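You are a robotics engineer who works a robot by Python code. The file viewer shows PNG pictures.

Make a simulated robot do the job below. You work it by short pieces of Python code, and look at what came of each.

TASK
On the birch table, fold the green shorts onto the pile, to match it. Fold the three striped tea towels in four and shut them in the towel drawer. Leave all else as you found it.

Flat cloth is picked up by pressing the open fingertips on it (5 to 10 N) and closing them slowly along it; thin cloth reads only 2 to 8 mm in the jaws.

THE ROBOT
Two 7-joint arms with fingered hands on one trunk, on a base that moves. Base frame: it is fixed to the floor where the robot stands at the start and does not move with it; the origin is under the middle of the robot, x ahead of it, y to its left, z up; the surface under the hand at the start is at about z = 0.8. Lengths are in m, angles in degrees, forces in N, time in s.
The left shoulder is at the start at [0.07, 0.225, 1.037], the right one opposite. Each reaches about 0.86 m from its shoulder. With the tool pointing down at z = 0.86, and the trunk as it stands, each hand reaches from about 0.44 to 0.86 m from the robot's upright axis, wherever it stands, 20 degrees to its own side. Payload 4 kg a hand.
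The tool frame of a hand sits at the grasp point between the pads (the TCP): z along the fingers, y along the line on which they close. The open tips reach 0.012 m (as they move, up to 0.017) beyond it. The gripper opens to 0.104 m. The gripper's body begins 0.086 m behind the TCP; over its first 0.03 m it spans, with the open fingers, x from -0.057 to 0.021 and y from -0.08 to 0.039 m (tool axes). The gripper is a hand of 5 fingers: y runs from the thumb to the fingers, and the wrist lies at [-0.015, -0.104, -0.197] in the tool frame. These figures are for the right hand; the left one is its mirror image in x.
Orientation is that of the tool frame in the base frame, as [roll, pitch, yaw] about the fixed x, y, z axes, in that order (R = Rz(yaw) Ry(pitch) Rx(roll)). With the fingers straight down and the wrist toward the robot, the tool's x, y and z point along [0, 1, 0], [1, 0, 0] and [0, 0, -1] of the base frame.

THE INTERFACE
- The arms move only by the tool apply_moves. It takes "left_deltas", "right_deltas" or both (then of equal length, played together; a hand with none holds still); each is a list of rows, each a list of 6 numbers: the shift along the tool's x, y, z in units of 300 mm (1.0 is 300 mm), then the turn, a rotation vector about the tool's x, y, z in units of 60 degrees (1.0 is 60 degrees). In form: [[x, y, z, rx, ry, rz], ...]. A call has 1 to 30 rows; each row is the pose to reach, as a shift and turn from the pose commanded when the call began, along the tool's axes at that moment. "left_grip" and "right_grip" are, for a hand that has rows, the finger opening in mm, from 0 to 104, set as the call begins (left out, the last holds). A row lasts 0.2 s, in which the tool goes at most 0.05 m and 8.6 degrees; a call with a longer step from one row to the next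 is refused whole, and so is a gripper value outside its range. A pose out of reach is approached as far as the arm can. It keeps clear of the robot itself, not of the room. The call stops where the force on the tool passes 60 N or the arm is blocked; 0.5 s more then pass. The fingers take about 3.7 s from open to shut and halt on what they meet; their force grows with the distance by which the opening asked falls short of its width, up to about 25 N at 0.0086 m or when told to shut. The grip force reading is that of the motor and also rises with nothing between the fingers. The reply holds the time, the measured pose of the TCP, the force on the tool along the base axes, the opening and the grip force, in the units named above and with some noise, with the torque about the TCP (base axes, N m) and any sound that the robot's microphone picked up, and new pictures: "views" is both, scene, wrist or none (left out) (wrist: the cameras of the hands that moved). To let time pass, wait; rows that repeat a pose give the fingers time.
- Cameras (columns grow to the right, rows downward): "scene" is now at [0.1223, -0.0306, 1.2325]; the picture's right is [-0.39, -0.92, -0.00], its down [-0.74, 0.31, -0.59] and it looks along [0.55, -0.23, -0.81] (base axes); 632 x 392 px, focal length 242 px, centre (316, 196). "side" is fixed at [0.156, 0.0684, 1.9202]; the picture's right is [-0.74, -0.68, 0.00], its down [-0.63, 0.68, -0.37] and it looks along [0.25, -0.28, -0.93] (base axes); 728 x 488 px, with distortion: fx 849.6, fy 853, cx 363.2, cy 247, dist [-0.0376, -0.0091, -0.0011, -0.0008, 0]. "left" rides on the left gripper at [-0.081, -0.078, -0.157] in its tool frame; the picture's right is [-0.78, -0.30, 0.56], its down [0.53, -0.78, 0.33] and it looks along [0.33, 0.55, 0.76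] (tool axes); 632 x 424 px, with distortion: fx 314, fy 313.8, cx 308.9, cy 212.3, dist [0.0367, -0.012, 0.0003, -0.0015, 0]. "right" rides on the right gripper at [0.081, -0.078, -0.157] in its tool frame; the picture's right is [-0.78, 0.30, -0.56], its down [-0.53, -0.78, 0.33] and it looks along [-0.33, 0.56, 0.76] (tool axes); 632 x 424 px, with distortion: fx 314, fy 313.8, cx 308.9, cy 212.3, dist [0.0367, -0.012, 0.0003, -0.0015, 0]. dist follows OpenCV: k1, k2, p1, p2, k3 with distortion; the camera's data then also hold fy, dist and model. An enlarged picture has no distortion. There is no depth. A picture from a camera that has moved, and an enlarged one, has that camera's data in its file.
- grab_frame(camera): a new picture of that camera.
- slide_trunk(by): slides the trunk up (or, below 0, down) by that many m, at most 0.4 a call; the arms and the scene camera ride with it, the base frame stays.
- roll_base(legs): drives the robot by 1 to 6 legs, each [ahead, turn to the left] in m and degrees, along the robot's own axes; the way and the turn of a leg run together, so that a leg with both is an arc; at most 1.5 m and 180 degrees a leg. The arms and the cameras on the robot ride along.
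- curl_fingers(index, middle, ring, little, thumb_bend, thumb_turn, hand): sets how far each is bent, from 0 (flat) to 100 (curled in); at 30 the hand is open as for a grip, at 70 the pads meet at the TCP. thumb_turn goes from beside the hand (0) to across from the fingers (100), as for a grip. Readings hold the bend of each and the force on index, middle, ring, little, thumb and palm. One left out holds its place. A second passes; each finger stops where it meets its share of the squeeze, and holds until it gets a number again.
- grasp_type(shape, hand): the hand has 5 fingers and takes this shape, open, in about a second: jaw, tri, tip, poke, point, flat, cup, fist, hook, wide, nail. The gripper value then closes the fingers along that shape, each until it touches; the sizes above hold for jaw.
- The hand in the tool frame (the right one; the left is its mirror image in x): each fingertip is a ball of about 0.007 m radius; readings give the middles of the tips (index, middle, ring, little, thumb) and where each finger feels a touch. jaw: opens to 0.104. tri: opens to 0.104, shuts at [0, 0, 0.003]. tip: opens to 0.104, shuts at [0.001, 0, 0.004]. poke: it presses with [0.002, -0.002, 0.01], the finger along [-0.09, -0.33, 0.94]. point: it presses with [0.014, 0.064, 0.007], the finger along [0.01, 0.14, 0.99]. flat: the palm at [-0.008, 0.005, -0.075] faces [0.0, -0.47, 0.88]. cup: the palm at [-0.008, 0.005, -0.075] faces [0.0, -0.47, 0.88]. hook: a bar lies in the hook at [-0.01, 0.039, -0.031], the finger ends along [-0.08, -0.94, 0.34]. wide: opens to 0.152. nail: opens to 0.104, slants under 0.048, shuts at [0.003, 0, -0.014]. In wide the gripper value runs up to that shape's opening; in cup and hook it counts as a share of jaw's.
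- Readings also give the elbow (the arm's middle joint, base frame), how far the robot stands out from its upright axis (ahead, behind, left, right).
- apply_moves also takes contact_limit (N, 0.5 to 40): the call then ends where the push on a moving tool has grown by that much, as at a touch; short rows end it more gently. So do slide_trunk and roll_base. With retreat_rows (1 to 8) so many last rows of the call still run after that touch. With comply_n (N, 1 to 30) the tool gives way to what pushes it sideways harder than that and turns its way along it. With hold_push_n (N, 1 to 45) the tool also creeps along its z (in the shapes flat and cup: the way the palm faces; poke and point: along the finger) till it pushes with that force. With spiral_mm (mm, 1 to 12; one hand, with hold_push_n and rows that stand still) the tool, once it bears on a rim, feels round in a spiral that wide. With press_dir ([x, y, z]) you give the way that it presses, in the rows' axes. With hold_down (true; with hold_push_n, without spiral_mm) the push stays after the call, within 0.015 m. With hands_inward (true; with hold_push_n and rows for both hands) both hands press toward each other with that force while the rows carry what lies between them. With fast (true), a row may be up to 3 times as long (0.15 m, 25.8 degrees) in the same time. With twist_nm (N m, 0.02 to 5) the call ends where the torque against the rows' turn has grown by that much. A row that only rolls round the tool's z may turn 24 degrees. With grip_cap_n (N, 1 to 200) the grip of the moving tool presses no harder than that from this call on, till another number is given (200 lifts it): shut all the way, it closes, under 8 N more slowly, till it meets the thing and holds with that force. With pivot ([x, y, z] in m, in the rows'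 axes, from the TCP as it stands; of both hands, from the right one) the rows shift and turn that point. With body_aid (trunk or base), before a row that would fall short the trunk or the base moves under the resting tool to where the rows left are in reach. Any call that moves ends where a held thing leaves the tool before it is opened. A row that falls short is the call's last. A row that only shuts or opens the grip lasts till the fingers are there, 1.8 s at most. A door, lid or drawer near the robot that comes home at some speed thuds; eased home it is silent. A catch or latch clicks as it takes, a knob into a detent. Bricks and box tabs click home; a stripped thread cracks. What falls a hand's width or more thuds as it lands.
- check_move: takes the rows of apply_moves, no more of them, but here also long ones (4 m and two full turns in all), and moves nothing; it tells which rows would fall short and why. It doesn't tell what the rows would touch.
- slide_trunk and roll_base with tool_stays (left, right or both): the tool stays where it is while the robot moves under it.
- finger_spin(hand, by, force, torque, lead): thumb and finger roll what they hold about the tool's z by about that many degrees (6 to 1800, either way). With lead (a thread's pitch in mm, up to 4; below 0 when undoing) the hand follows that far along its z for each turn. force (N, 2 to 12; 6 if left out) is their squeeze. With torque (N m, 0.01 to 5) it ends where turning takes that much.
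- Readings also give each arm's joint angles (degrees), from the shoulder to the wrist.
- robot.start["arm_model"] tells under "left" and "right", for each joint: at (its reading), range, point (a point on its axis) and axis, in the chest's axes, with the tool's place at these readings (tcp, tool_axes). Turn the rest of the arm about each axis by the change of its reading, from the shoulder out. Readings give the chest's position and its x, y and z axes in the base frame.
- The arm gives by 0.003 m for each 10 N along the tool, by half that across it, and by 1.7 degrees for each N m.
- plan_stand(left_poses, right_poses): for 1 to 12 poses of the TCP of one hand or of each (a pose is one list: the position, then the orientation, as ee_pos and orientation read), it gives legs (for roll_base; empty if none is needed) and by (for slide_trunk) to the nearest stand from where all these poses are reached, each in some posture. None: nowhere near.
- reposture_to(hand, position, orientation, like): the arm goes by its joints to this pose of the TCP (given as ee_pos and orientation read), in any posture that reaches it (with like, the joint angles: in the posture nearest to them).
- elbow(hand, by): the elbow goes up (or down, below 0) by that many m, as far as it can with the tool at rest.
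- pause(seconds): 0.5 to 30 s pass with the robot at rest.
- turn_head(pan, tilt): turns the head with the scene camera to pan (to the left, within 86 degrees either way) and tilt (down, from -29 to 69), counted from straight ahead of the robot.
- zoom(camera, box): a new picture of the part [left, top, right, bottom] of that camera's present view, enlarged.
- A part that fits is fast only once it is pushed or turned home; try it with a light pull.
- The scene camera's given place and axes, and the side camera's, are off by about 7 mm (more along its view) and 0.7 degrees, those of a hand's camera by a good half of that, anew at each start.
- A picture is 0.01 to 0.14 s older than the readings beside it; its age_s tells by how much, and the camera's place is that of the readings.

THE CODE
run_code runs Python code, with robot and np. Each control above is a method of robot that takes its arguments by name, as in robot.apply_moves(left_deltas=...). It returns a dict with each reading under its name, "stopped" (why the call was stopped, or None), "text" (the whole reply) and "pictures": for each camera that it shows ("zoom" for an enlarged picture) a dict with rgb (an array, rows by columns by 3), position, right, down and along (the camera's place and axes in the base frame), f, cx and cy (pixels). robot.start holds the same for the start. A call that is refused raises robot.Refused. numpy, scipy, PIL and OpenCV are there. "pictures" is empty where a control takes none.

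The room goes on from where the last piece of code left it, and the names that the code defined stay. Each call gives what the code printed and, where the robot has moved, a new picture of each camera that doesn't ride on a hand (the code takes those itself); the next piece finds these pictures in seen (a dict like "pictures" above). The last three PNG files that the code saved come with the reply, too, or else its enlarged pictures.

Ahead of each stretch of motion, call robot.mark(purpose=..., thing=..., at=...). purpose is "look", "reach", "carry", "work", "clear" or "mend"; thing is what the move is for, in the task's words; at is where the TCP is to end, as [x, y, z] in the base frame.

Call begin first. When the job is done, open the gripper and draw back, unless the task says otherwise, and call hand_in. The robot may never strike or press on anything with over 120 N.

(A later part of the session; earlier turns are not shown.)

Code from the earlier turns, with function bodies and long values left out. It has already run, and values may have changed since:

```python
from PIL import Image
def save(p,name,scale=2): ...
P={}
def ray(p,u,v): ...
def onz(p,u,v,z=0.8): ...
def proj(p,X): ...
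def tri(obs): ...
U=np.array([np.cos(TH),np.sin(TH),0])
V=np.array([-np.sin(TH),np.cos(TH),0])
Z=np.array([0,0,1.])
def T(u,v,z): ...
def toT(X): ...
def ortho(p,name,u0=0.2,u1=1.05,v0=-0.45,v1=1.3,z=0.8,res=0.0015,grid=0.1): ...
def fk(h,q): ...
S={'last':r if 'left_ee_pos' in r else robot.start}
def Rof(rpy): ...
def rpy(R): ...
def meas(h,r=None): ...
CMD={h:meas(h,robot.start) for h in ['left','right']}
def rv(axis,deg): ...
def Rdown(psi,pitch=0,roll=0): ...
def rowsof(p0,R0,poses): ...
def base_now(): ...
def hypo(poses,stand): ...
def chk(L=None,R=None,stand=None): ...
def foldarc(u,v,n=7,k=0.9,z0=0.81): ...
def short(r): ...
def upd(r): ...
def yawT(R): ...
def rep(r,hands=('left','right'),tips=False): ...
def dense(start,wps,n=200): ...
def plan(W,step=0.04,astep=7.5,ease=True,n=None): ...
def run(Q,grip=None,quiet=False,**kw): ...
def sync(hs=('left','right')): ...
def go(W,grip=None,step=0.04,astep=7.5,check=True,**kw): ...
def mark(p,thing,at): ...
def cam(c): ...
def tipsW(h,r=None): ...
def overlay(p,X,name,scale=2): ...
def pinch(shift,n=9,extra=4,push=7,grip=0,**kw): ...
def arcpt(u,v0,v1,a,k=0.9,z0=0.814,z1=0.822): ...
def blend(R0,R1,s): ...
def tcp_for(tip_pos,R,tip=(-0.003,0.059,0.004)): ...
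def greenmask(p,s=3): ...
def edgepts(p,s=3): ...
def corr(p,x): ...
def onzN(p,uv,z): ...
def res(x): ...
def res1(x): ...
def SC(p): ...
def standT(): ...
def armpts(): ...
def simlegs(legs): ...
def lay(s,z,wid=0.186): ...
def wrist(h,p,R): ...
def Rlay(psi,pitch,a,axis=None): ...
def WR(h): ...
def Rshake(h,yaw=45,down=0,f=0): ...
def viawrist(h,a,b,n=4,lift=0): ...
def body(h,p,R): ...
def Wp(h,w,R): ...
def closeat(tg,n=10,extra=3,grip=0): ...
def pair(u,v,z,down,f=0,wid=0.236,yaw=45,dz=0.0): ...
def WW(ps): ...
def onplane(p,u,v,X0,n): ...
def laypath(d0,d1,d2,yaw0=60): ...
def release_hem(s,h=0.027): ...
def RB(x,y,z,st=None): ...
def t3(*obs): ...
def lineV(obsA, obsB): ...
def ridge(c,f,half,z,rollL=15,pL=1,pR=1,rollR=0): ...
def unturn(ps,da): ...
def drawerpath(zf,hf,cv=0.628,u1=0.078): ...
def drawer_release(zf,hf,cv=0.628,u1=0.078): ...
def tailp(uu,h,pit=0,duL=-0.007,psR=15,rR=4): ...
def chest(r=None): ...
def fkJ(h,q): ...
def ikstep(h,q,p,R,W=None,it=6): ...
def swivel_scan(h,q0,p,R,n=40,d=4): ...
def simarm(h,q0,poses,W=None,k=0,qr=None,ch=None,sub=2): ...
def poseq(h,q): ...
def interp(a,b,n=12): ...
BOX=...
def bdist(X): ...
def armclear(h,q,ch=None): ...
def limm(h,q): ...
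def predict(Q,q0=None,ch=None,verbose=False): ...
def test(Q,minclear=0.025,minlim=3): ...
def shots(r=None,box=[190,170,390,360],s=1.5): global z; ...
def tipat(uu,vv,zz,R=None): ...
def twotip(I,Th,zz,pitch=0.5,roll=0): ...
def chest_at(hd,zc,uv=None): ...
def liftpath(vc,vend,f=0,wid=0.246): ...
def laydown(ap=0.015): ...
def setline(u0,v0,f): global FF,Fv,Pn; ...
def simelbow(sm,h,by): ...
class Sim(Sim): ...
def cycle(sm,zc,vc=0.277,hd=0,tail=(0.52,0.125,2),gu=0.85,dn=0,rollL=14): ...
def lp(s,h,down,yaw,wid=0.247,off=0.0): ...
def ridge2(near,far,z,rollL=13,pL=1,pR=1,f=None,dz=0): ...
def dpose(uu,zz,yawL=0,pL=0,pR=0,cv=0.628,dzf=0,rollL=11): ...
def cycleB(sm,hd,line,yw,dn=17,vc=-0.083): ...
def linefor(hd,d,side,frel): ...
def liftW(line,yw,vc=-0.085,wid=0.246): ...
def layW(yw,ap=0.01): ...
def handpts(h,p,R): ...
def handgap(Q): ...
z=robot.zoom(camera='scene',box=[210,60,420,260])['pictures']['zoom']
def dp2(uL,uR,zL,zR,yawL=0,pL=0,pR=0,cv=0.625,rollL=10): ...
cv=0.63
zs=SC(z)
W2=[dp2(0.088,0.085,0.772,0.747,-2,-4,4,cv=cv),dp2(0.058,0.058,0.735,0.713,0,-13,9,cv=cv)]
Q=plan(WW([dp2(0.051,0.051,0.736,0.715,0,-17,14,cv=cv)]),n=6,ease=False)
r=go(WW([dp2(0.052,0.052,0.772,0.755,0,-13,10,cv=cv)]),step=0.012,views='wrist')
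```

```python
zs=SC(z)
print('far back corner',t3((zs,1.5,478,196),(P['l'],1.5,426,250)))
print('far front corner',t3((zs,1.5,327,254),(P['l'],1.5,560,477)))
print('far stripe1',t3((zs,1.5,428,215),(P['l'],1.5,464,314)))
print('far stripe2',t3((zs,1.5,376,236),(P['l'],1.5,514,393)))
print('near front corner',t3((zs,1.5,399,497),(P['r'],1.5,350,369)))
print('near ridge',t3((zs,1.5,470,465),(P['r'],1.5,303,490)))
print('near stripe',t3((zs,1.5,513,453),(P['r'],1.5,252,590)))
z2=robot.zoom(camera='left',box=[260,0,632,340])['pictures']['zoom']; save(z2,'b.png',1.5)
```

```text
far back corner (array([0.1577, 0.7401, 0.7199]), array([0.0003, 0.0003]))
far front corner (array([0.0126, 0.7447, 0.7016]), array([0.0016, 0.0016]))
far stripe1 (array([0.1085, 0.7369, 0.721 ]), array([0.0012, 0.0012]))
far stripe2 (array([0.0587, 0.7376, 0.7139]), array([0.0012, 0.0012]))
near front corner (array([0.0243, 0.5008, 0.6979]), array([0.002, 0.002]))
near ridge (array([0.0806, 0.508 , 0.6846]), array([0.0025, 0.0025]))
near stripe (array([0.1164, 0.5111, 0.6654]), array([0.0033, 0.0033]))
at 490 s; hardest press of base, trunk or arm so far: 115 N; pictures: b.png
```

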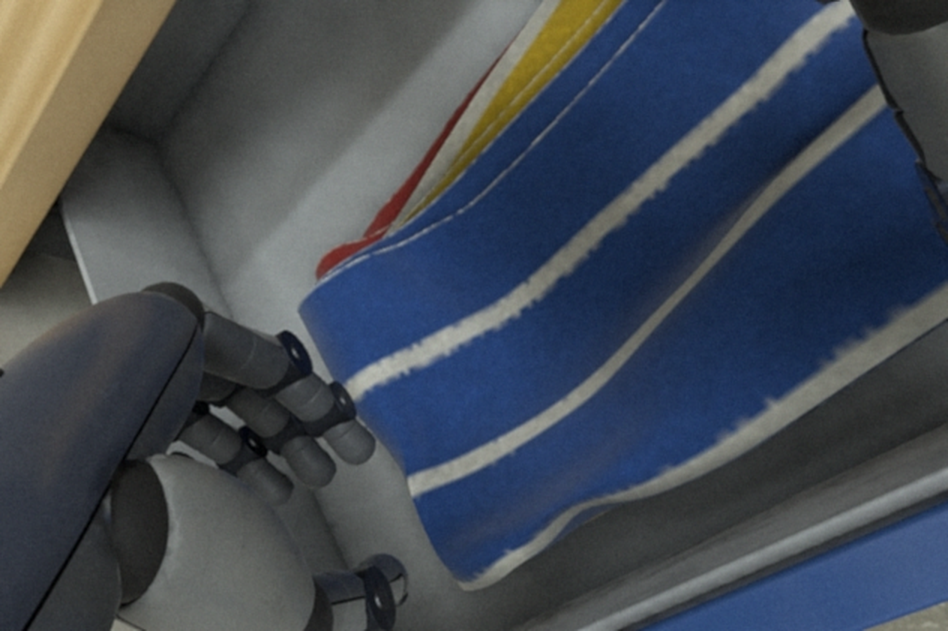

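```python
for x,y in [(244,350),(250,410),(257,470)]:
    print(toT(onz(zs,x/1.5,y/1.5,0.690)).round(4))
for x,y in [(820,607),(880,592),(940,576)]:
    print('L',toT(onz(P['l'],x/1.5,y/1.5,0.690)).round(4))
Rh=Rdown(0,42); bar=T(-0.055,0.60,0.690)
Gh=bar+0.006*Rh[:,2]-0.002*Rh[:,1]
W={'left':[(T(0.035,0.715,0.825),Rdown(0,0,6)),(T(-0.055,0.66,0.825),Rdown(0,22,2)),(Gh-0.06*Rh[:,2]-0.006*U,Rh)],
   'right':[(T(0.075,0.528,0.825),Rdown(180,6,0)),(T(0.19,0.50,0.895),Rdown(172,2,0)),(T(0.33,0.47,0.93),Rdown(160,0,0))]}
Q=plan(W,0.03); print(len(Q['left']),test(Q),S['pred']); print(handgap(Q))
for p,R in Q['left']: print(toT(p).round(3),toT(p+R@np.array([0,0.03,0.0])).round(3),toT(p+R@np.array([0,0.055,-0.035])).round(3))
```

```text
[-0.0726  0.6801  0.69  ]
[-0.074   0.6224  0.69  ]
[-0.0746  0.5698  0.69  ]
L [-0.0715  0.6797  0.69  ]
L [-0.0723  0.6588  0.69  ]
L [-0.0727  0.6398  0.69  ]
14 {} {'left': {'clear': (0.075, 'dfront', 14), 'row': 0, 'lim': (25.9, 5), 'limrow': 13, 'q': array([   6.,   49.,  -23.,   73.,  138.,  -70., -110.]), 'elb': array([-0.378,  0.341,  0.935]), 'minz': np.float64(0.935)}, 'right': {'clear': (0.065, 'table', 4), 'row': 0, 'lim': (27.3, 4), 'limrow': 11, 'q': array([ 49.,  57., -44., 117.,  96., -78., -36.]), 'elb': array([0.578, 0.188, 1.038]), 'minz': np.float64(0.928)}}
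[0.057 0.068 0.083 0.085 0.096 0.11  0.136 0.167 0.202 0.242 0.28  0.32  0.35  0.363]
[0.05  0.726 0.786] [0.08  0.726 0.781] [0.111 0.72  0.81 ]
[0.045 0.722 0.811] [0.074 0.722 0.808] [0.103 0.717 0.84 ]
[0.035 0.715 0.825] [0.065 0.715 0.825] [0.091 0.712 0.86 ]
[0.019 0.706 0.825] [0.049 0.706 0.828] [0.071 0.703 0.864]
[-0.001  0.695  0.825] [0.028 0.695 0.83 ] [0.047 0.692 0.868]
[-0.022  0.683  0.825] [0.007 0.683 0.832] [0.023 0.681 0.872]
[-0.041  0.671  0.825] [-0.013  0.671  0.834] [0.    0.669 0.875]
[-0.056  0.659  0.825] [-0.028  0.659  0.836] [-0.019  0.658  0.878]
[-0.068  0.647  0.819] [-0.041  0.647  0.832] [-0.034  0.646  0.874]
[-0.078  0.635  0.804] [-0.052  0.635  0.819] [-0.048  0.634  0.862]
[-0.087  0.624  0.783] [-0.062  0.624  0.799] [-0.061  0.623  0.842]
[-0.094  0.612  0.758] [-0.07   0.612  0.776] [-0.072  0.612  0.819]
[-0.097  0.604  0.738] [-0.075  0.604  0.758] [-0.079  0.604  0.8  ]
[-0.099  0.6    0.729] [-0.076  0.6    0.749] [-0.081  0.6    0.792]
at 490 s; hardest press of base, trunk or arm so far: 115 N; pictures: scene, side
```

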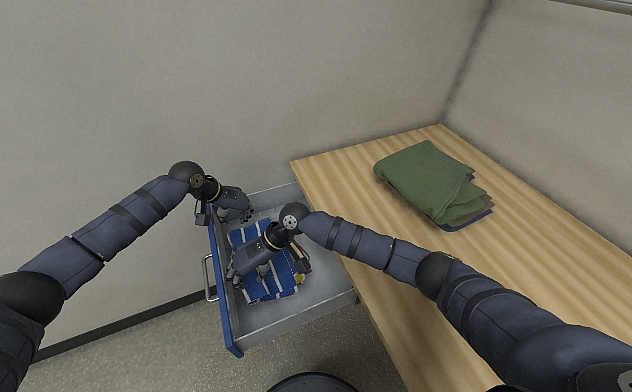

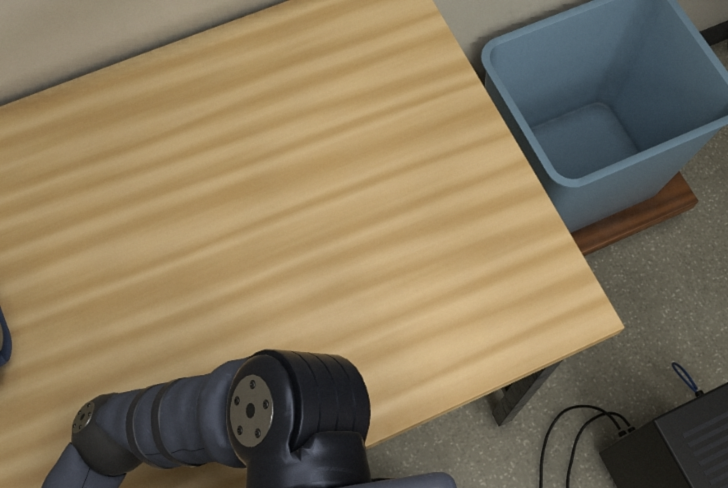

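```python
z5=robot.zoom(camera='scene',box=[180,140,400,380])['pictures']['zoom']; z5s=SC(z5)
ims=[ortho(z5s,None,-0.12,0.34,0.36,0.92,zz,0.001,0.02) for zz in (0.801,0.767)]
Image.fromarray(np.concatenate(ims,1)).save('a.png')
ims=[ortho(P['l'],None,-0.12,0.34,0.46,0.92,zz,0.001,0.02) for zz in (0.801,0.767)]
Image.fromarray(np.concatenate(ims,1)).save('b.png')
save(z5,'c.png',1.5)
```

```text
at 490 s; hardest press of base, trunk or arm so far: 115 N; pictures: a.png, b.png, c.png
```

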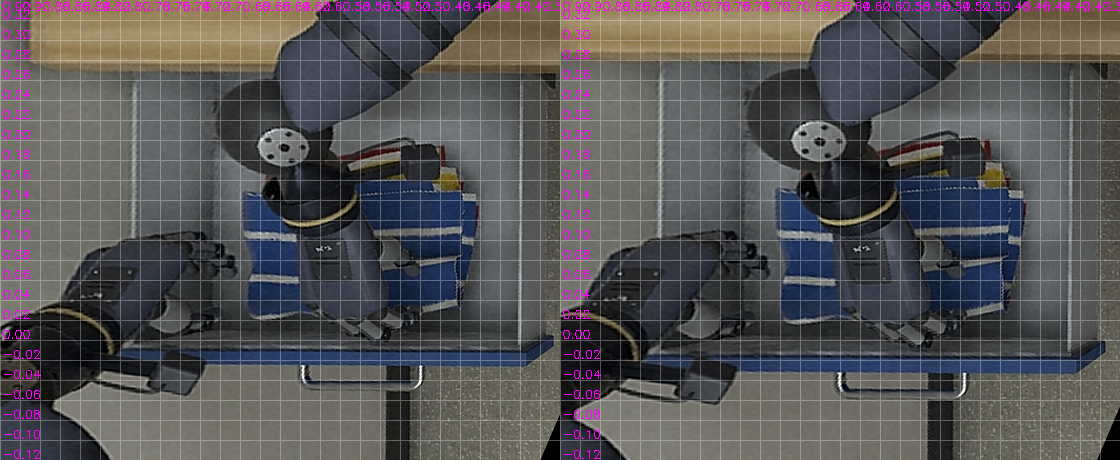

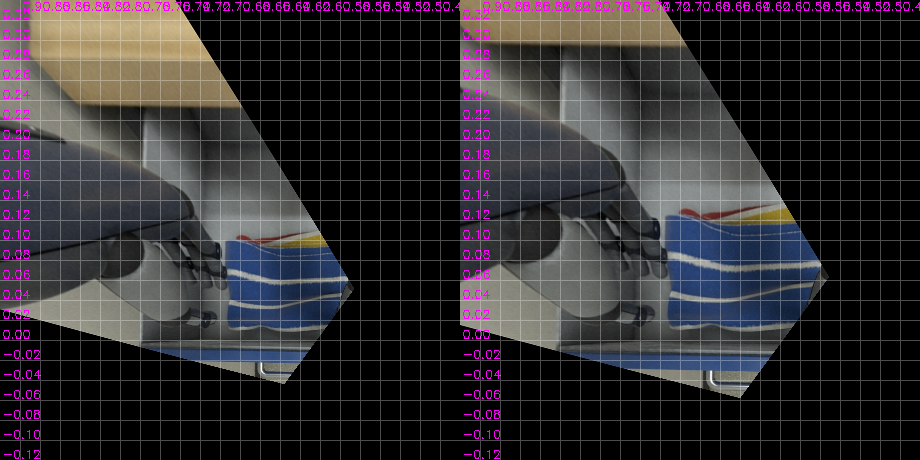

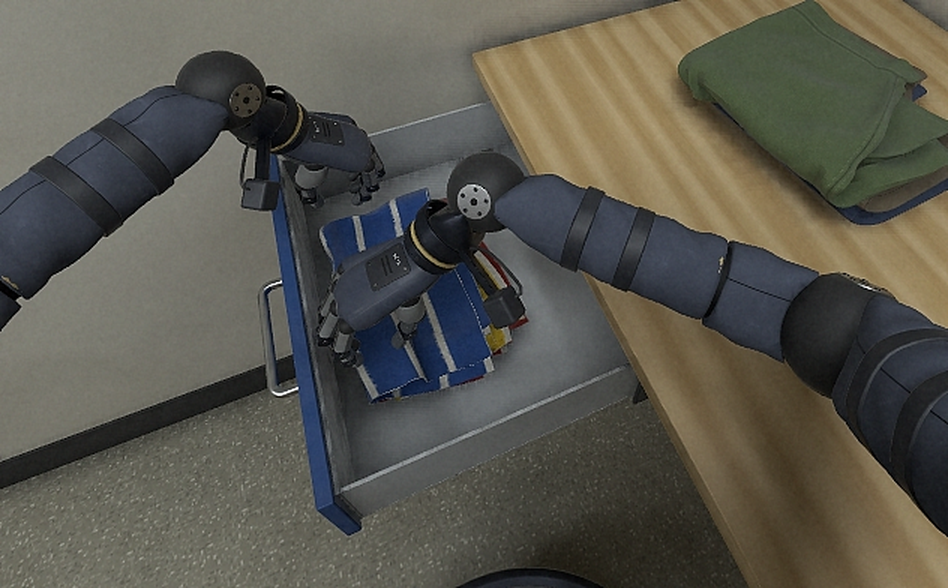

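```python
BOX['dfront']=((-0.034,0.40,0.64),(-0.008,0.835,0.768))
bar=T(-0.069,0.61,0.692)
for psi in (0,8):
    Rh=Rdown(psi,42); Gh=bar+0.006*Rh[:,2]-0.002*Rh[:,1]
    W={'left':[(T(0.035,0.715,0.825),Rdown(0,0,6)),(T(-0.065,0.665,0.825),Rdown(psi/2,22,2)),(Gh-0.05*Rh[:,2]-0.004*U,Rh)],
       'right':[(T(0.075,0.528,0.825),Rdown(180,6,0)),(T(0.19,0.50,0.895),Rdown(172,2,0)),(T(0.33,0.47,0.93),Rdown(160,0,0))]}
    Q=plan(W,0.03); print(psi,len(Q['left']),test(Q),S['pred'])
    keep=dict(BOX)
    for k in ('dfront','dnear','dfar'): BOX.pop(k)
    sm=Sim(); sm.log=None; sm.go('pre',W); sm.go('grasp',{'left':[(Gh,Rh)]}); sm.go('push',{'left':[(Gh+0.315*U,Rh)]}); sm.show()
    BOX.update(keep)
    print(short(chk(L=[w for w in W['left']]+[(Gh,Rh),(Gh+0.1*U,Rh),(Gh+0.2*U,Rh),(Gh+0.32*U,Rh)])))
```

```text
0 14 {} {'left': {'clear': (0.077, 'dfront', 14), 'row': 0, 'lim': (26.2, 5), 'limrow': 13, 'q': array([   8.,   48.,  -24.,   69.,  138.,  -72., -111.]), 'elb': array([-0.371,  0.35 ,  0.932]), 'minz': np.float64(0.932)}, 'right': {'clear': (0.065, 'table', 4), 'row': 0, 'lim': (27.3, 4), 'limrow': 11, 'q': array([ 49.,  57., -44., 117.,  96., -78., -36.]), 'elb': array([0.578, 0.188, 1.038]), 'minz': np.float64(0.928)}}
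pre l (0.122, 'wallL', 14) (25.2, 5) 0.935 -58 [   9.   48.  -25.   69.  139.  -72. -111.]
pre r (0.067, 'table', 4) (27.3, 4) 0.93 -65 [ 49.  57. -44. 117.  96. -78. -36.]
grasp l (0.223, 'wallL', 14) (26.3, 5) 0.912 -70 [  12.   42.  -28.   63.  136.  -70. -114.]
push l (0.067, 'table', 14) (29.4, 5) 0.873 -45 [  28.   11.  -44.   55.  120.  -45. -104.]
{'left ': 'row 7 (row 7: the arm would meet the other arm; short by 0.036 m and 0.0 degrees; the last pose is in reach with the trunk moved by -0.15 m; with body'}
8 14 {} {'left': {'clear': (0.077, 'dfront', 14), 'row': 0, 'lim': (24.3, 5), 'limrow': 13, 'q': array([  -0.,   49.,  -18.,   77.,  140.,  -62., -110.]), 'elb': array([-0.384,  0.319,  0.932]), 'minz': np.float64(0.932)}, 'right': {'clear': (0.065, 'table', 4), 'row': 0, 'lim': (27.3, 4), 'limrow': 11, 'q': array([ 49.,  57., -44., 117.,  96., -78., -36.]), 'elb': array([0.578, 0.188, 1.038]), 'minz': np.float64(0.928)}}
pre l (0.122, 'wallL', 14) (23.0, 5) 0.935 -52 [   0.   49.  -20.   77.  141.  -62. -111.]
pre r (0.067, 'table', 4) (27.3, 4) 0.93 -65 [ 49.  57. -44. 117.  96. -78. -36.]
grasp l (0.234, 'wallL', 14) (24.3, 5) 0.909 -61 [   5.   43.  -24.   70.  137.  -61. -113.]
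push l (0.068, 'table', 14) (27.7, 5) 0.864 -34 [  24.   13.  -44.   63.  120.  -34. -102.]
{'left ': 'row 7 (row 7: the arm would meet the other arm; short by 0.082 m and 0.0 degrees; the last pose is in reach with the trunk moved by -0.25 m; with body'}
at 490 s; hardest press of base, trunk or arm so far: 115 N; pictures: scene, side
```

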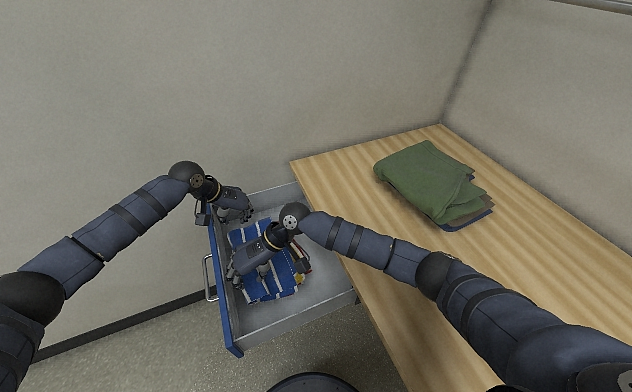

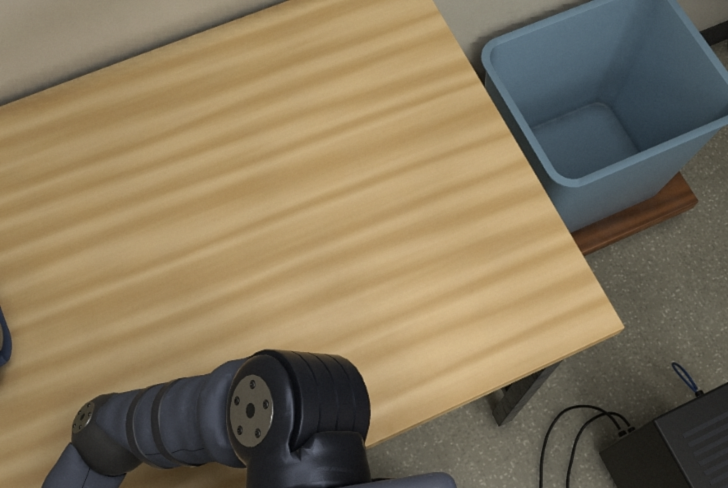

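```python
Rh=Rdown(0,42); Gh=bar+0.006*Rh[:,2]-0.002*Rh[:,1]
W={'left':[(T(0.035,0.715,0.825),Rdown(0,0,6)),(T(-0.065,0.665,0.825),Rdown(0,22,2)),(Gh-0.05*Rh[:,2]-0.004*U,Rh)],
   'right':[(T(0.075,0.528,0.825),Rdown(180,6,0)),(T(0.19,0.50,0.895),Rdown(172,2,0)),(T(0.33,0.47,0.93),Rdown(160,0,0))]}
mark('reach','towel drawer',Gh)
r=go(W,step=0.03,views='wrist')
P['l']=r['pictures']['left'];P['r']=r['pictures']['right']; save(P['l'],'left.png',1.5)
z=robot.zoom(camera='scene',box=[190,190,340,320])['pictures']['zoom']; save(z,'a.png',1.5); zs=SC(z)
ortho(zs,'b.png',-0.10,0.26,0.42,0.82,0.695,0.0005,0.02)
```

```text
t 493.0 stopped: None
  left T [-0.1036  0.6095  0.7234] err mm [ 0.3 -0.5  0. ] ang 0.1 F [-0.7  0.8  0.5] gap 0.0304 gf 0.1 [0.0, 0.0, 0.1, 0.0, 0.0, 0.1] q [8.1, 47.8, -23.6, 69.1, 137.9, -71.9, -110.8] elb [-0.37  0.35  0.93]
  right T [0.3298 0.4697 0.9304] err mm [-0.2 -0.3  0.4] ang 0.2 F [-1.3  0.1 -0.2] gap 0.0301 gf 0.1 [0.0, 0.0, 0.1, 0.0, 0.1, 0.0] q [48.6, 56.7, -43.8, 116.8, 96.4, -77.4, -36.0] elb [0.58 0.19 1.04]
  * left joints allow a turn about the tool's z of : [90.0, -90.0]
  * right joints allow a turn about the tool's z of : [170.0, -160.0]
  * hardest press of base, trunk or arm so far : 115 N
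  * stops so far : 1
at 493 s; hardest press of base, trunk or arm so far: 115 N; pictures: scene, side, left.png, a.png, b.png
```

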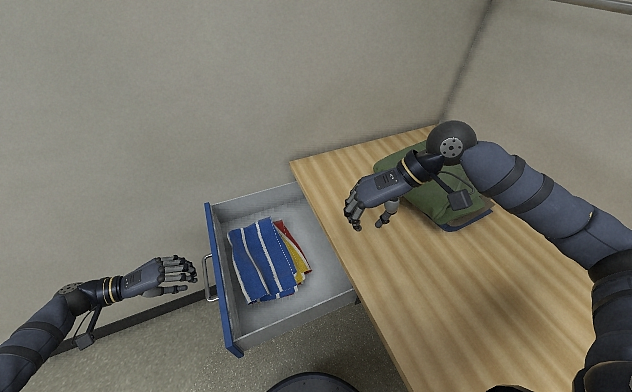

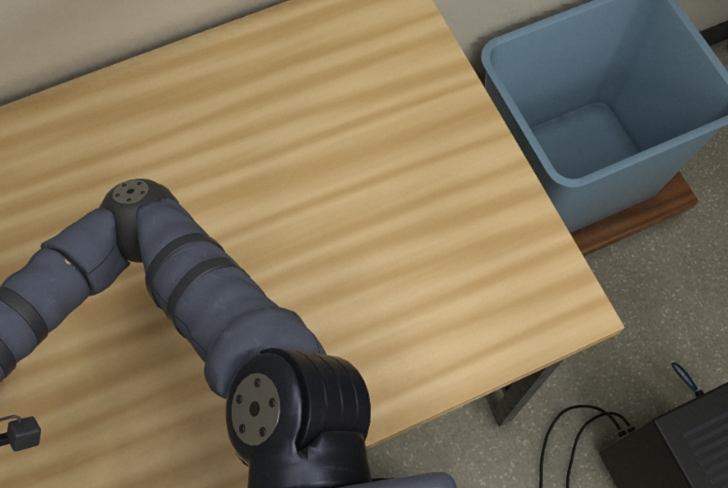

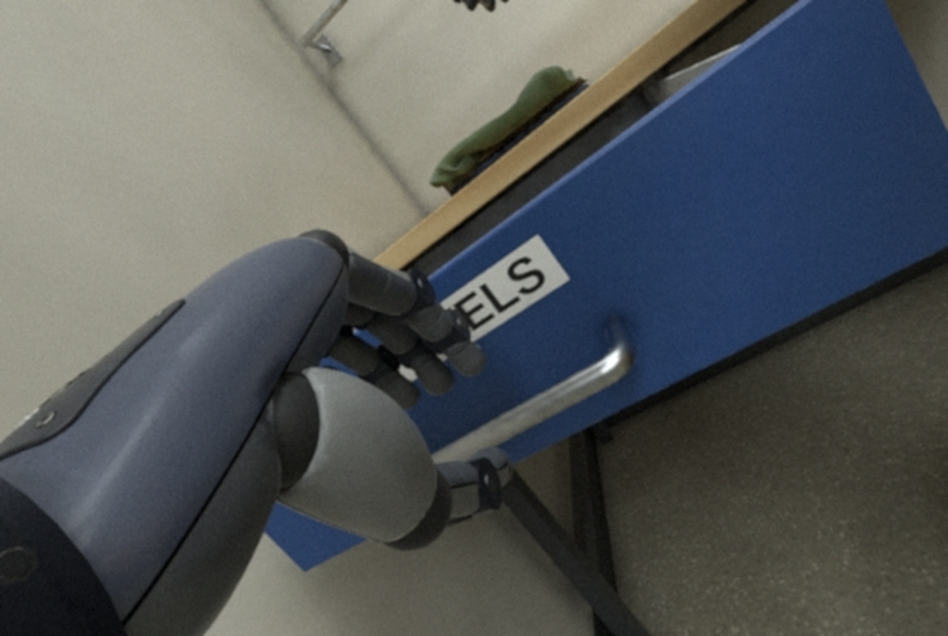

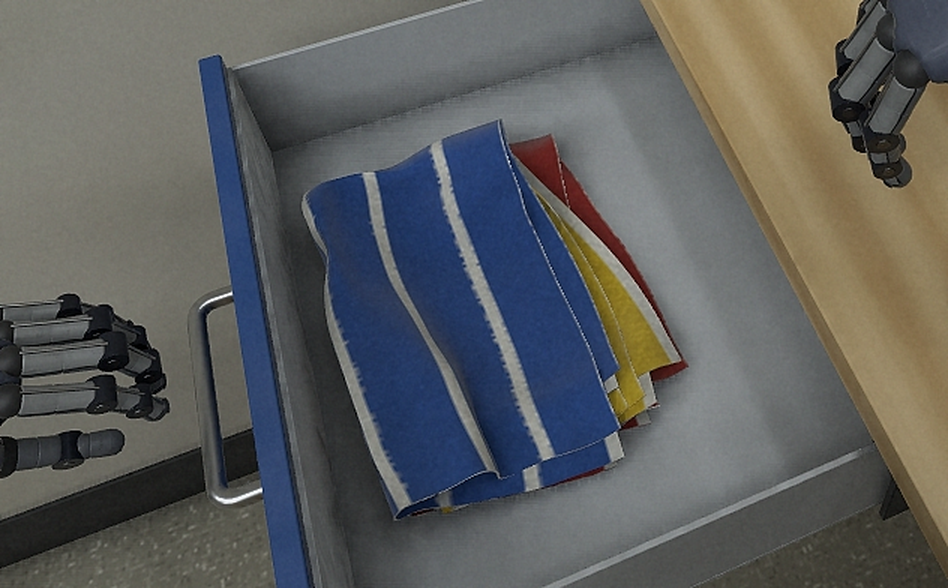

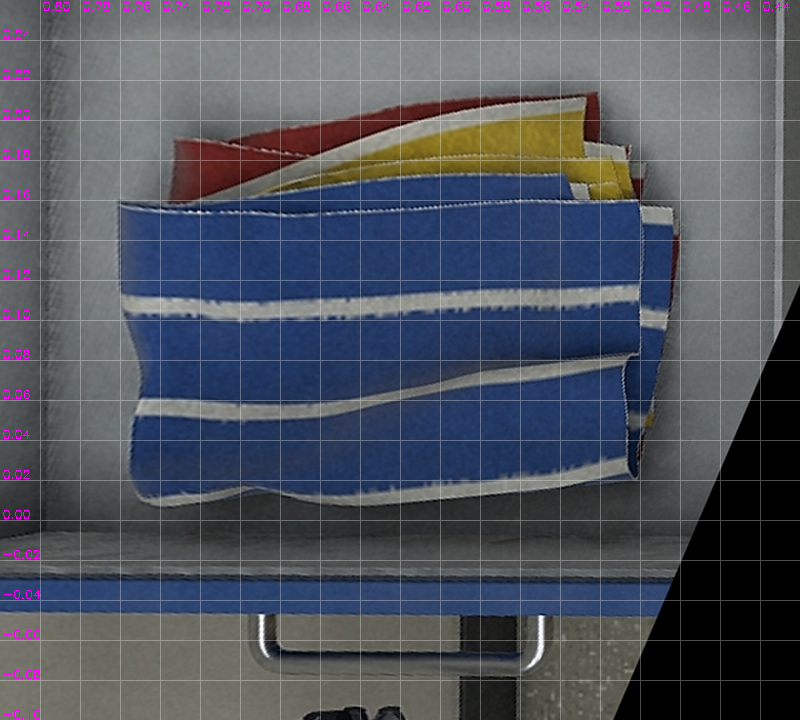

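```python
def ln(p,x,y):
    o,d=ray(p,(x+.5)/1.5-.5,(y+.5)/1.5-.5); o=toT(o); d=toT(d); return o[[0,2]],d[[0,2]]
for a,b in [((203,380),(520,418)),((211,455),(580,386))]:
    o1,d1=ln(zs,*a); o2,d2=ln(P['l'],*b)
    t=np.linalg.solve(np.c_[d1,-d2],o2-o1); print(o1+t[0]*d1)
print(t3((zs,1.5,218,494),(P['l'],1.5,620,360)))
print([toT(t).round(3) for t in tipsW('left')])
```

```text
[-0.0724  0.6919]
[-0.0734  0.6916]
(array([-0.072 ,  0.556 ,  0.6931]), array([0.0017, 0.0017]))
[array([-0.085,  0.604,  0.735]), array([-0.085,  0.62 ,  0.736]), array([-0.087,  0.637,  0.739]), array([-0.093,  0.653,  0.749]), array([-0.118,  0.61 ,  0.706])]
at 493 s; hardest press of base, trunk or arm so far: 115 N; pictures: none, as the robot has not moved
```

```python
bar=T(-0.0715,0.61,0.692); Gh=bar+0.006*Rh[:,2]-0.002*Rh[:,1]
for k in ('dfront','dnear','dfar'): BOX.pop(k,None)
r=go({'left':[(Gh,Rh)]},step=0.014)
r=run({'left':[CMD['left']]*6},grip={'left':0},views='wrist')
save(r['pictures']['left'],'left.png',1.5)
ok=r['stopped'] is None and r['left_finger_gap']>0.003 and np.linalg.norm(r['left_wrist_force'])<12
print(ok)
if ok:
    mark('work','towel drawer',Gh+0.317*U)
    r=go({'left':[(Gh+0.275*U,Rh)]},step=0.02,views='wrist')
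    if r: save(r['pictures']['left'],'left2.png',1.5)
z=robot.zoom(camera='scene',box=[190,150,420,360])['pictures']['zoom']; save(z,'a.png',1.5)
```

```text
t 494.5 stopped: None
  left T [-0.0683  0.6102  0.6856] err mm [ 0.6  0.2 -0.6] ang 0.2 F [-2.5 -0.1  0.4] gap 0.0304 gf 0.1 [0.0, 0.0, 0.0, 0.0, 0.1, 0.0] q [11.3, 41.0, -26.1, 63.0, 134.0, -71.1, -113.5] elb [-0.34  0.36  0.91]
  * left joints allow a turn about the tool's z of : [90.0, -100.0]
  * hardest press of base, trunk or arm so far : 115 N
  * stops so far : 1
t 497.5 stopped: None
  left T [-0.0673  0.6102  0.6841] err mm [ 1.6  0.2 -2.1] ang 0.4 F [0.6 0.9 0.2] gap 0.0086 gf 25.0 [9.5, 4.7, 2.5, 5.1, 19.6, 0.1] q [11.2, 40.8, -26.1, 63.0, 133.8, -71.1, -114.0] elb [-0.34  0.36  0.91]
  * left_mean force : [-0.61, 0.77, 0.76]
  * left_touch : [[-0.0055, 0.0111, -0.0007], [0.0104, 0.0099, 0.0002], [0.0273, 0.0122, -0.0022], [0.0428, 0.0097, -0.0089], [-0.0012, 0.0008, -0.0022]]
  * right_mean force : [-1.2, 0.59, -0.13]
  * left joints allow a turn about the tool's z of : [90.0, -100.0]
  * hardest press of base, trunk or arm so far : 115 N
  * stops so far : 1
True
t 501.2 stopped: None
  left T [0.2053 0.6079 0.6838] err mm [-0.7 -2.1 -2.4] ang 0.6 F [-4.  -4.1 -1.7] gap 0.008 gf 24.8 [7.3, 3.2, 1.9, 7.3, 19.3, 0.0] q [24.6, 16.1, -41.0, 60.8, 119.8, -47.1, -103.9] elb [-0.19  0.4   0.87]
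  * left_touch : [[-0.0059, 0.0088, -0.0034], [0.0109, 0.0074, -0.0023], [0.0269, 0.0103, -0.0027], [0.0412, 0.0093, -0.0094], [-0.0005, -0.0007, -0.0046]]
  * left joints allow a turn about the tool's z of : [110.0, -80.0]
  * hardest press of base, trunk or arm so far : 115 N
  * stops so far : 1
at 501 s; hardest press of base, trunk or arm so far: 115 N; pictures: scene, side, left.png, left2.png, a.png
```

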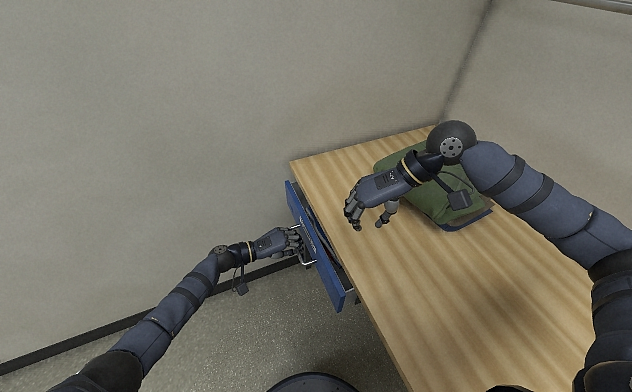

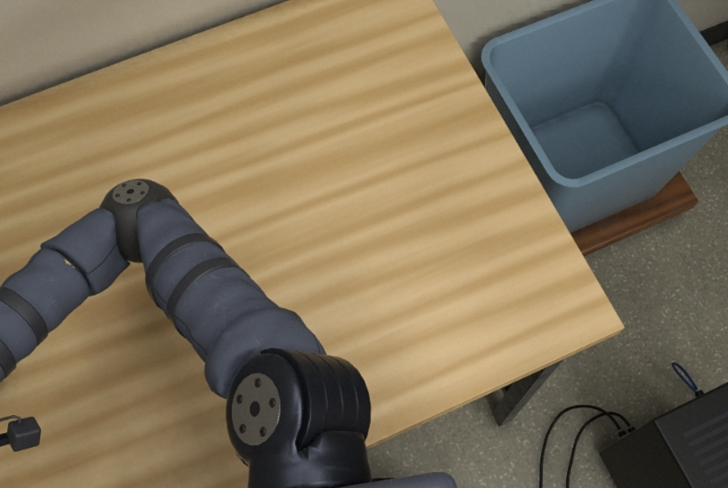

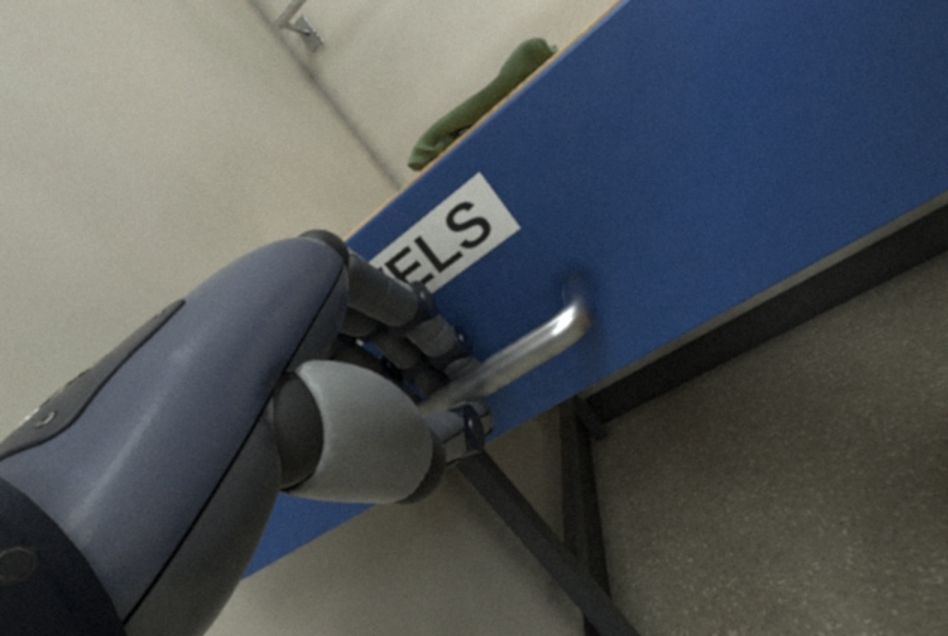

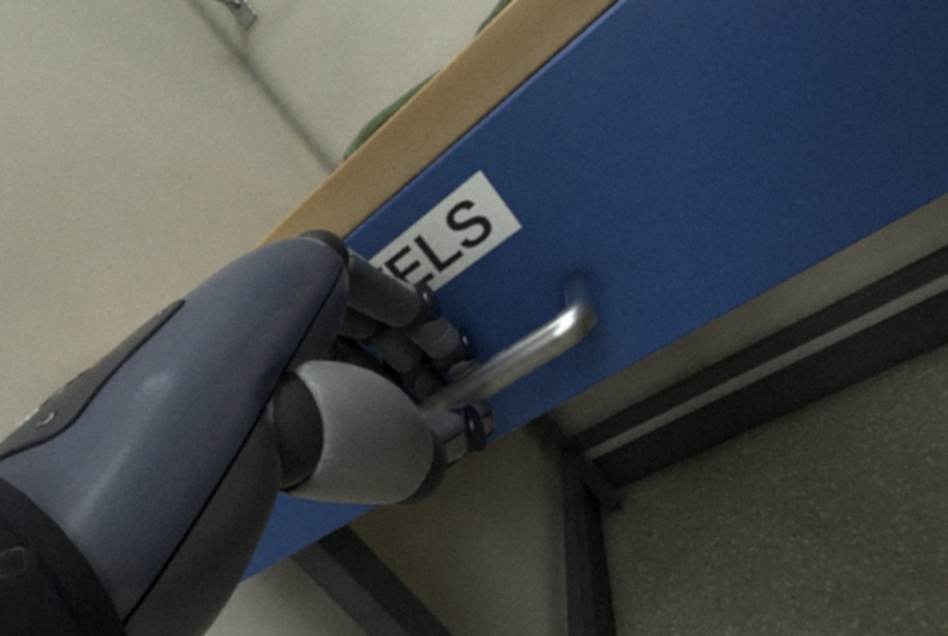

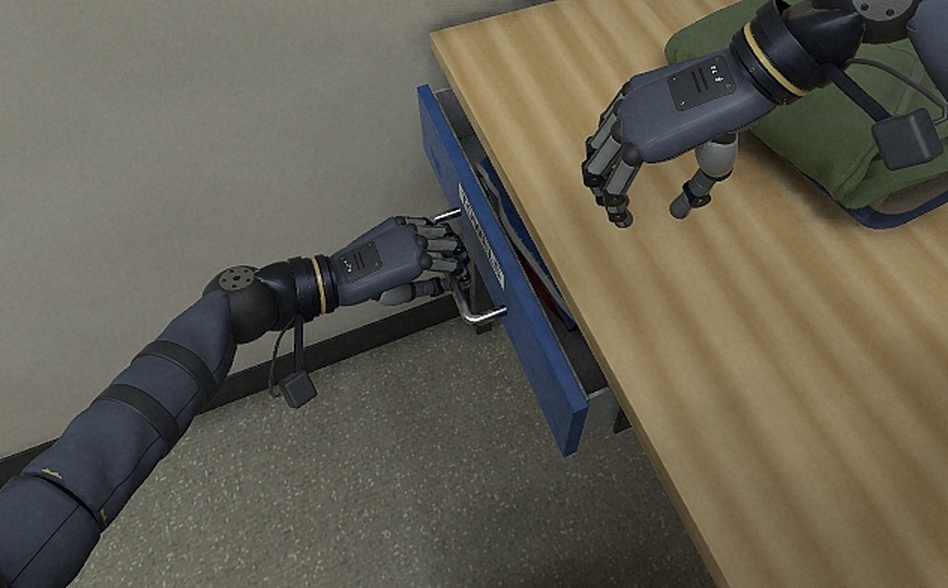

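```python
z=robot.zoom(camera='scene',box=[275,170,375,300])['pictures']['zoom']
im=np.clip((np.asarray(z['rgb'])/255.)**0.6*255,0,255).astype(np.uint8); Image.fromarray(im).resize((1264,784)).save('b.png')
p0=CMD['left'][0]-0.002*V-0.001*Z
Q={'left':[(p0+0.004*(i+1)*U,Rh) for i in range(14)]}
print(test(Q))
r=run(Q,contact_limit=9,views='wrist'); print(r['text'][:600])
save(r['pictures']['left'],'left.png',1.5)
z=robot.zoom(camera='scene',box=[190,150,420,360])['pictures']['zoom']; save(z,'a.png',1.5)
```

```text
{}
t 504.3 stopped: stopped in row 13 (left hand): the force on the tool changed by as much as was asked; the commanded pose now lies on the row's line, as far along as the tool got
  left T [0.2494 0.6075 0.6822] err mm [-12.7  -0.5  -3. ] ang 1.0 F [-2.1 -1.1  0.3] gap 0.0054 gf 24.8 [6.1, 0.9, 1.8, 7.6, 19.1, 0.1] q [27.1, 10.0, -41.4, 55.4, 117.5, -45.7, -104.8] elb [-0.15  0.4   0.87]
  * left_touch : [[-0.0075, 0.0079, -0.0039], [0.011, 0.0072, -0.0046], [0.0271, 0.0095, -0.0037], [0.0429, 0.0088, -0.011], [0.0003, -0.0008, -0.0057]]
  * left joints allow a turn about the tool's z of : [100.0, -40.0]
  * heard : click
  * hardest press of base, trunk or arm so far : 115 N
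  * stops so far : 1
  * stopped in row 13 (left hand) : the force on the tool changed by as much as was asked; the commanded pose now lies on the row's line, as far along as the tool got
clock: 504.3
left_ee_pos: [0.4661, 0.4626, 0.6822]
left_orientation: [138.0, -1.0, 66.9]
left_wrist_force: [-2.4, -0.2, 0.3]
left_moment: [0.24, -0.09, -0.47]
left_finger_gap: 0.0054
left_grasp_force: 24.8
left_shape: jaw
left_bend: [70.0, 70.0, 67.0, 67.0, 71.0, 100.0]
left_finger forces: [6.1, 0.9, 1.8, 7.6, 19.1, 0.1]
left_fingertips: [[-0.0067, 0.0084, 0.0017], [0.0113, 0.0091, 0.0013], [0.027, 0.0121, -0.0007], [0.0431, 0.0129, -0.0122], [-0.0002, -0.0019, 0.0016]]
left_touch: [[-0.0075, 0.0079, -0.0039], [0.011, 0.0072, -0.0046], [0.0271, 0.0095, -0.0037], [0.0429, 0.0088, -0.011], [0.00
at 504 s; hardest press of base, trunk or arm so far: 115 N; pictures: scene, side, b.png, left.png, a.png
```

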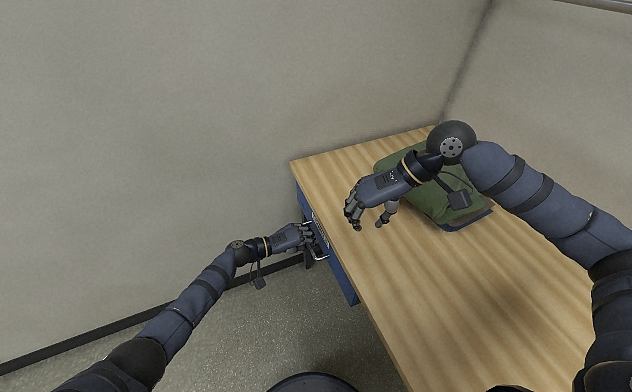

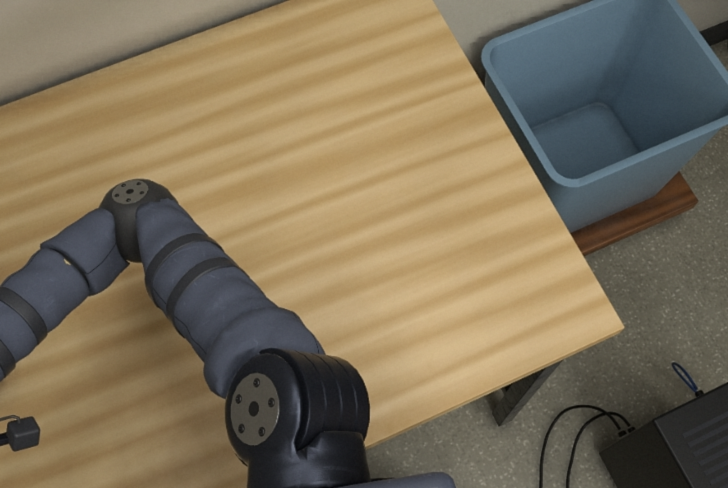

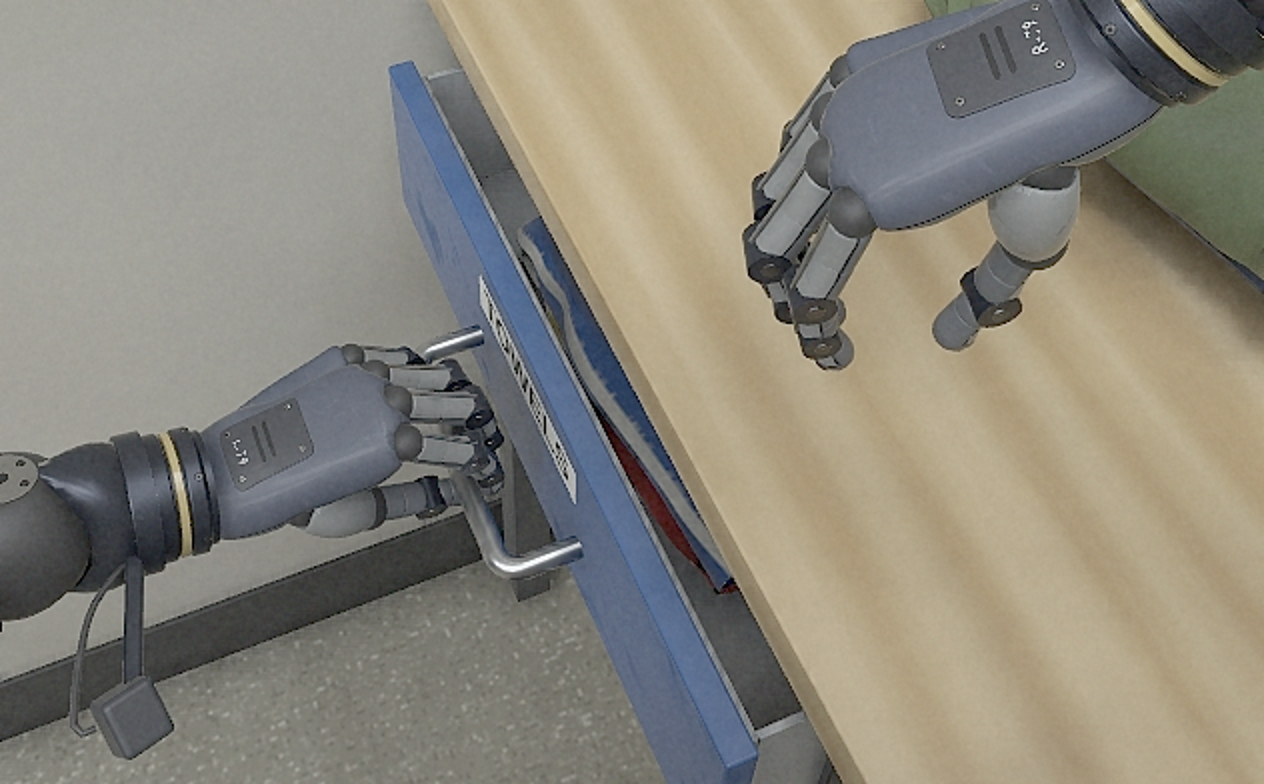

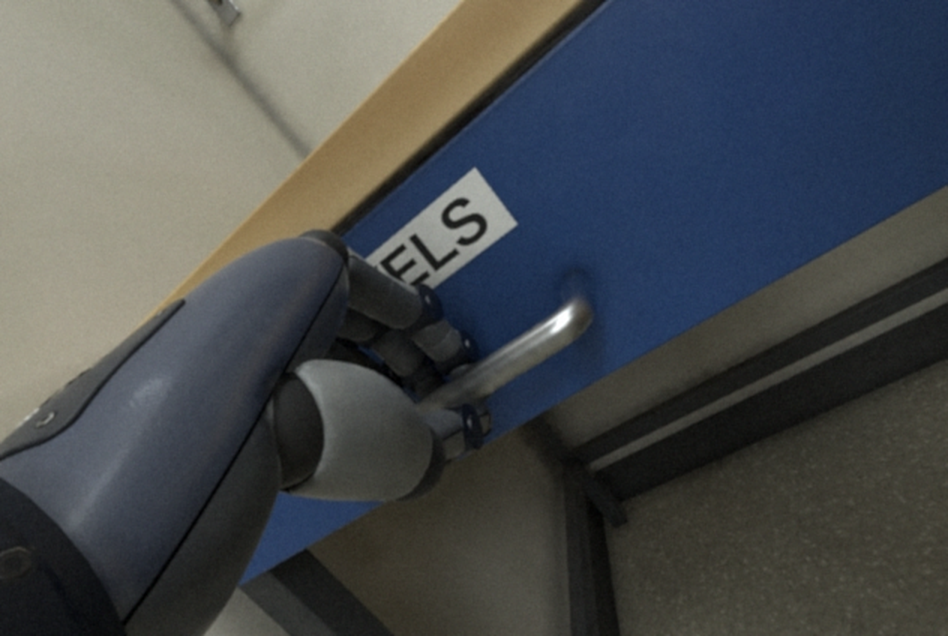

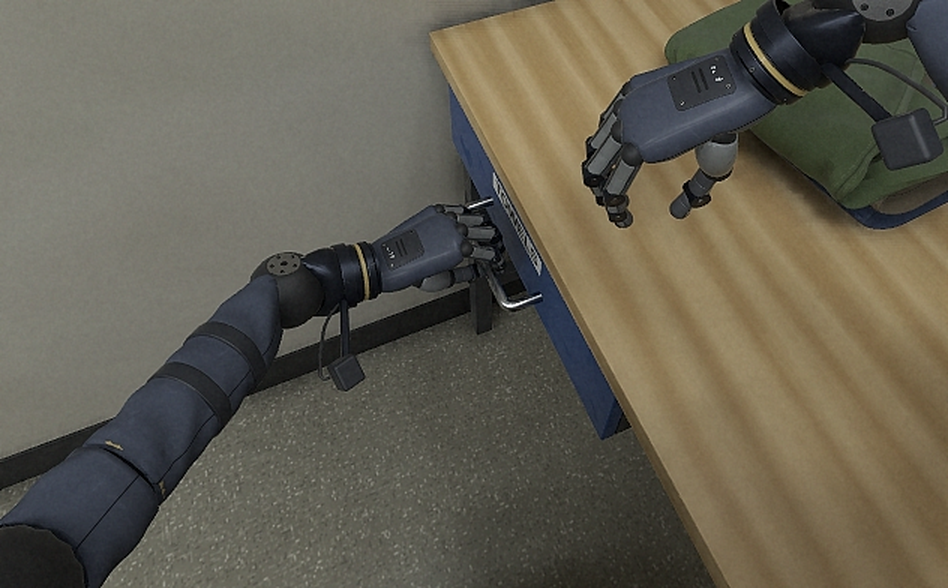

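```python
mark('clear','towel drawer',T(0.06,0.56,0.86))
r=run({'left':[CMD['left']]*5},grip={'left':34})
p0=CMD['left'][0]
W={'left':[(p0-0.06*Rh[:,2]-0.003*U,Rh),(T(0.12,0.59,0.80),Rdown(10,32,0)),(T(0.04,0.57,0.88),Rdown(20,22,0))],
   'right':[(T(0.328,0.465,0.94),Rdown(158,0,0)),(T(0.32,0.45,0.965),Rdown(150,0,0)),(T(0.31,0.44,0.985),Rdown(142,0,0))]}
Q=plan(W,0.03); s=test(Q); print(len(Q['left']),s,S['pred'],handgap(Q))
if not s:
    r=run(Q,views='wrist')
    P['l']=r['pictures']['left'];P['r']=r['pictures']['right']; save(P['l'],'left.png',1.5)
    z=robot.zoom(camera='scene',box=[250,140,400,330])['pictures']['zoom']; save(z,'a.png',1.5)
    z2=robot.zoom(camera='scene',box=[350,110,520,250])['pictures']['zoom']; save(z2,'b.png',1.5)
```

```text
t 506.2 stopped: None
  left T [0.2485 0.6081 0.6851] err mm [-0.4 -0.7  0.6] ang 1.3 F [-1.5  0.  -0.2] gap 0.0326 gf 0.2 [0.0, 0.0, 0.1, 0.0, 0.0, 0.0] q [27.2, 10.2, -41.4, 55.7, 117.6, -45.6, -103.3] elb [-0.15  0.4   0.87]
  * left_mean force : [-2.15, 0.37, -2.11]
  * right_mean force : [-0.41, -0.22, -0.69]
  * left joints allow a turn about the tool's z of : [100.0, -40.0]
  * hardest press of base, trunk or arm so far : 115 N
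  * stops so far : 1
12 {} {'left': {'clear': (0.073, 'table', 14), 'row': 0, 'lim': (16.6, 4), 'limrow': 11, 'q': array([ 29.,  64., -47., 127.,  64., -33.,  -1.]), 'elb': array([-0.409,  0.399,  1.022]), 'minz': np.float64(0.871)}, 'right': {'clear': (0.156, 'pile', 14), 'row': 0, 'lim': (13.1, 4), 'limrow': 11, 'q': array([ 53.,  62., -40., 131.,  91., -76.,  -6.]), 'elb': array([0.591, 0.171, 1.065]), 'minz': np.float64(1.039)}} [0.184 0.181 0.176 0.173 0.173 0.173 0.174 0.177 0.18  0.185 0.189 0.191]
t 509.7 stopped: None
  left T [0.0399 0.5719 0.8805] err mm [-0.1  1.9  0.5] ang 1.0 F [0.1 0.2 0.4] gap 0.0326 gf 0.0 [0.0, 0.0, 0.0, 0.0, 0.0, 0.1] q [29.8, 64.0, -47.8, 126.7, 66.2, -33.0, -2.2] elb [-0.41  0.4   1.02]
  right T [0.311  0.4395 0.9854] err mm [ 1.  -0.5  0.4] ang 0.2 F [ 0.2 -0.5 -0.1] gap 0.0301 gf 0.0 [0.0, 0.0, 0.0, 0.0, 0.0, 0.0] q [52.3, 62.2, -40.0, 131.2, 91.2, -75.6, -6.4] elb [0.59 0.17 1.06]
  * left joints allow a turn about the tool's z of : [200.0, -90.0]
  * right joints allow a turn about the tool's z of : [40.0, -190.0]
  * hardest press of base, trunk or arm so far : 115 N
  * stops so far : 1
at 510 s; hardest press of base, trunk or arm so far: 115 N; pictures: scene, side, left.png, a.png, b.png
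```

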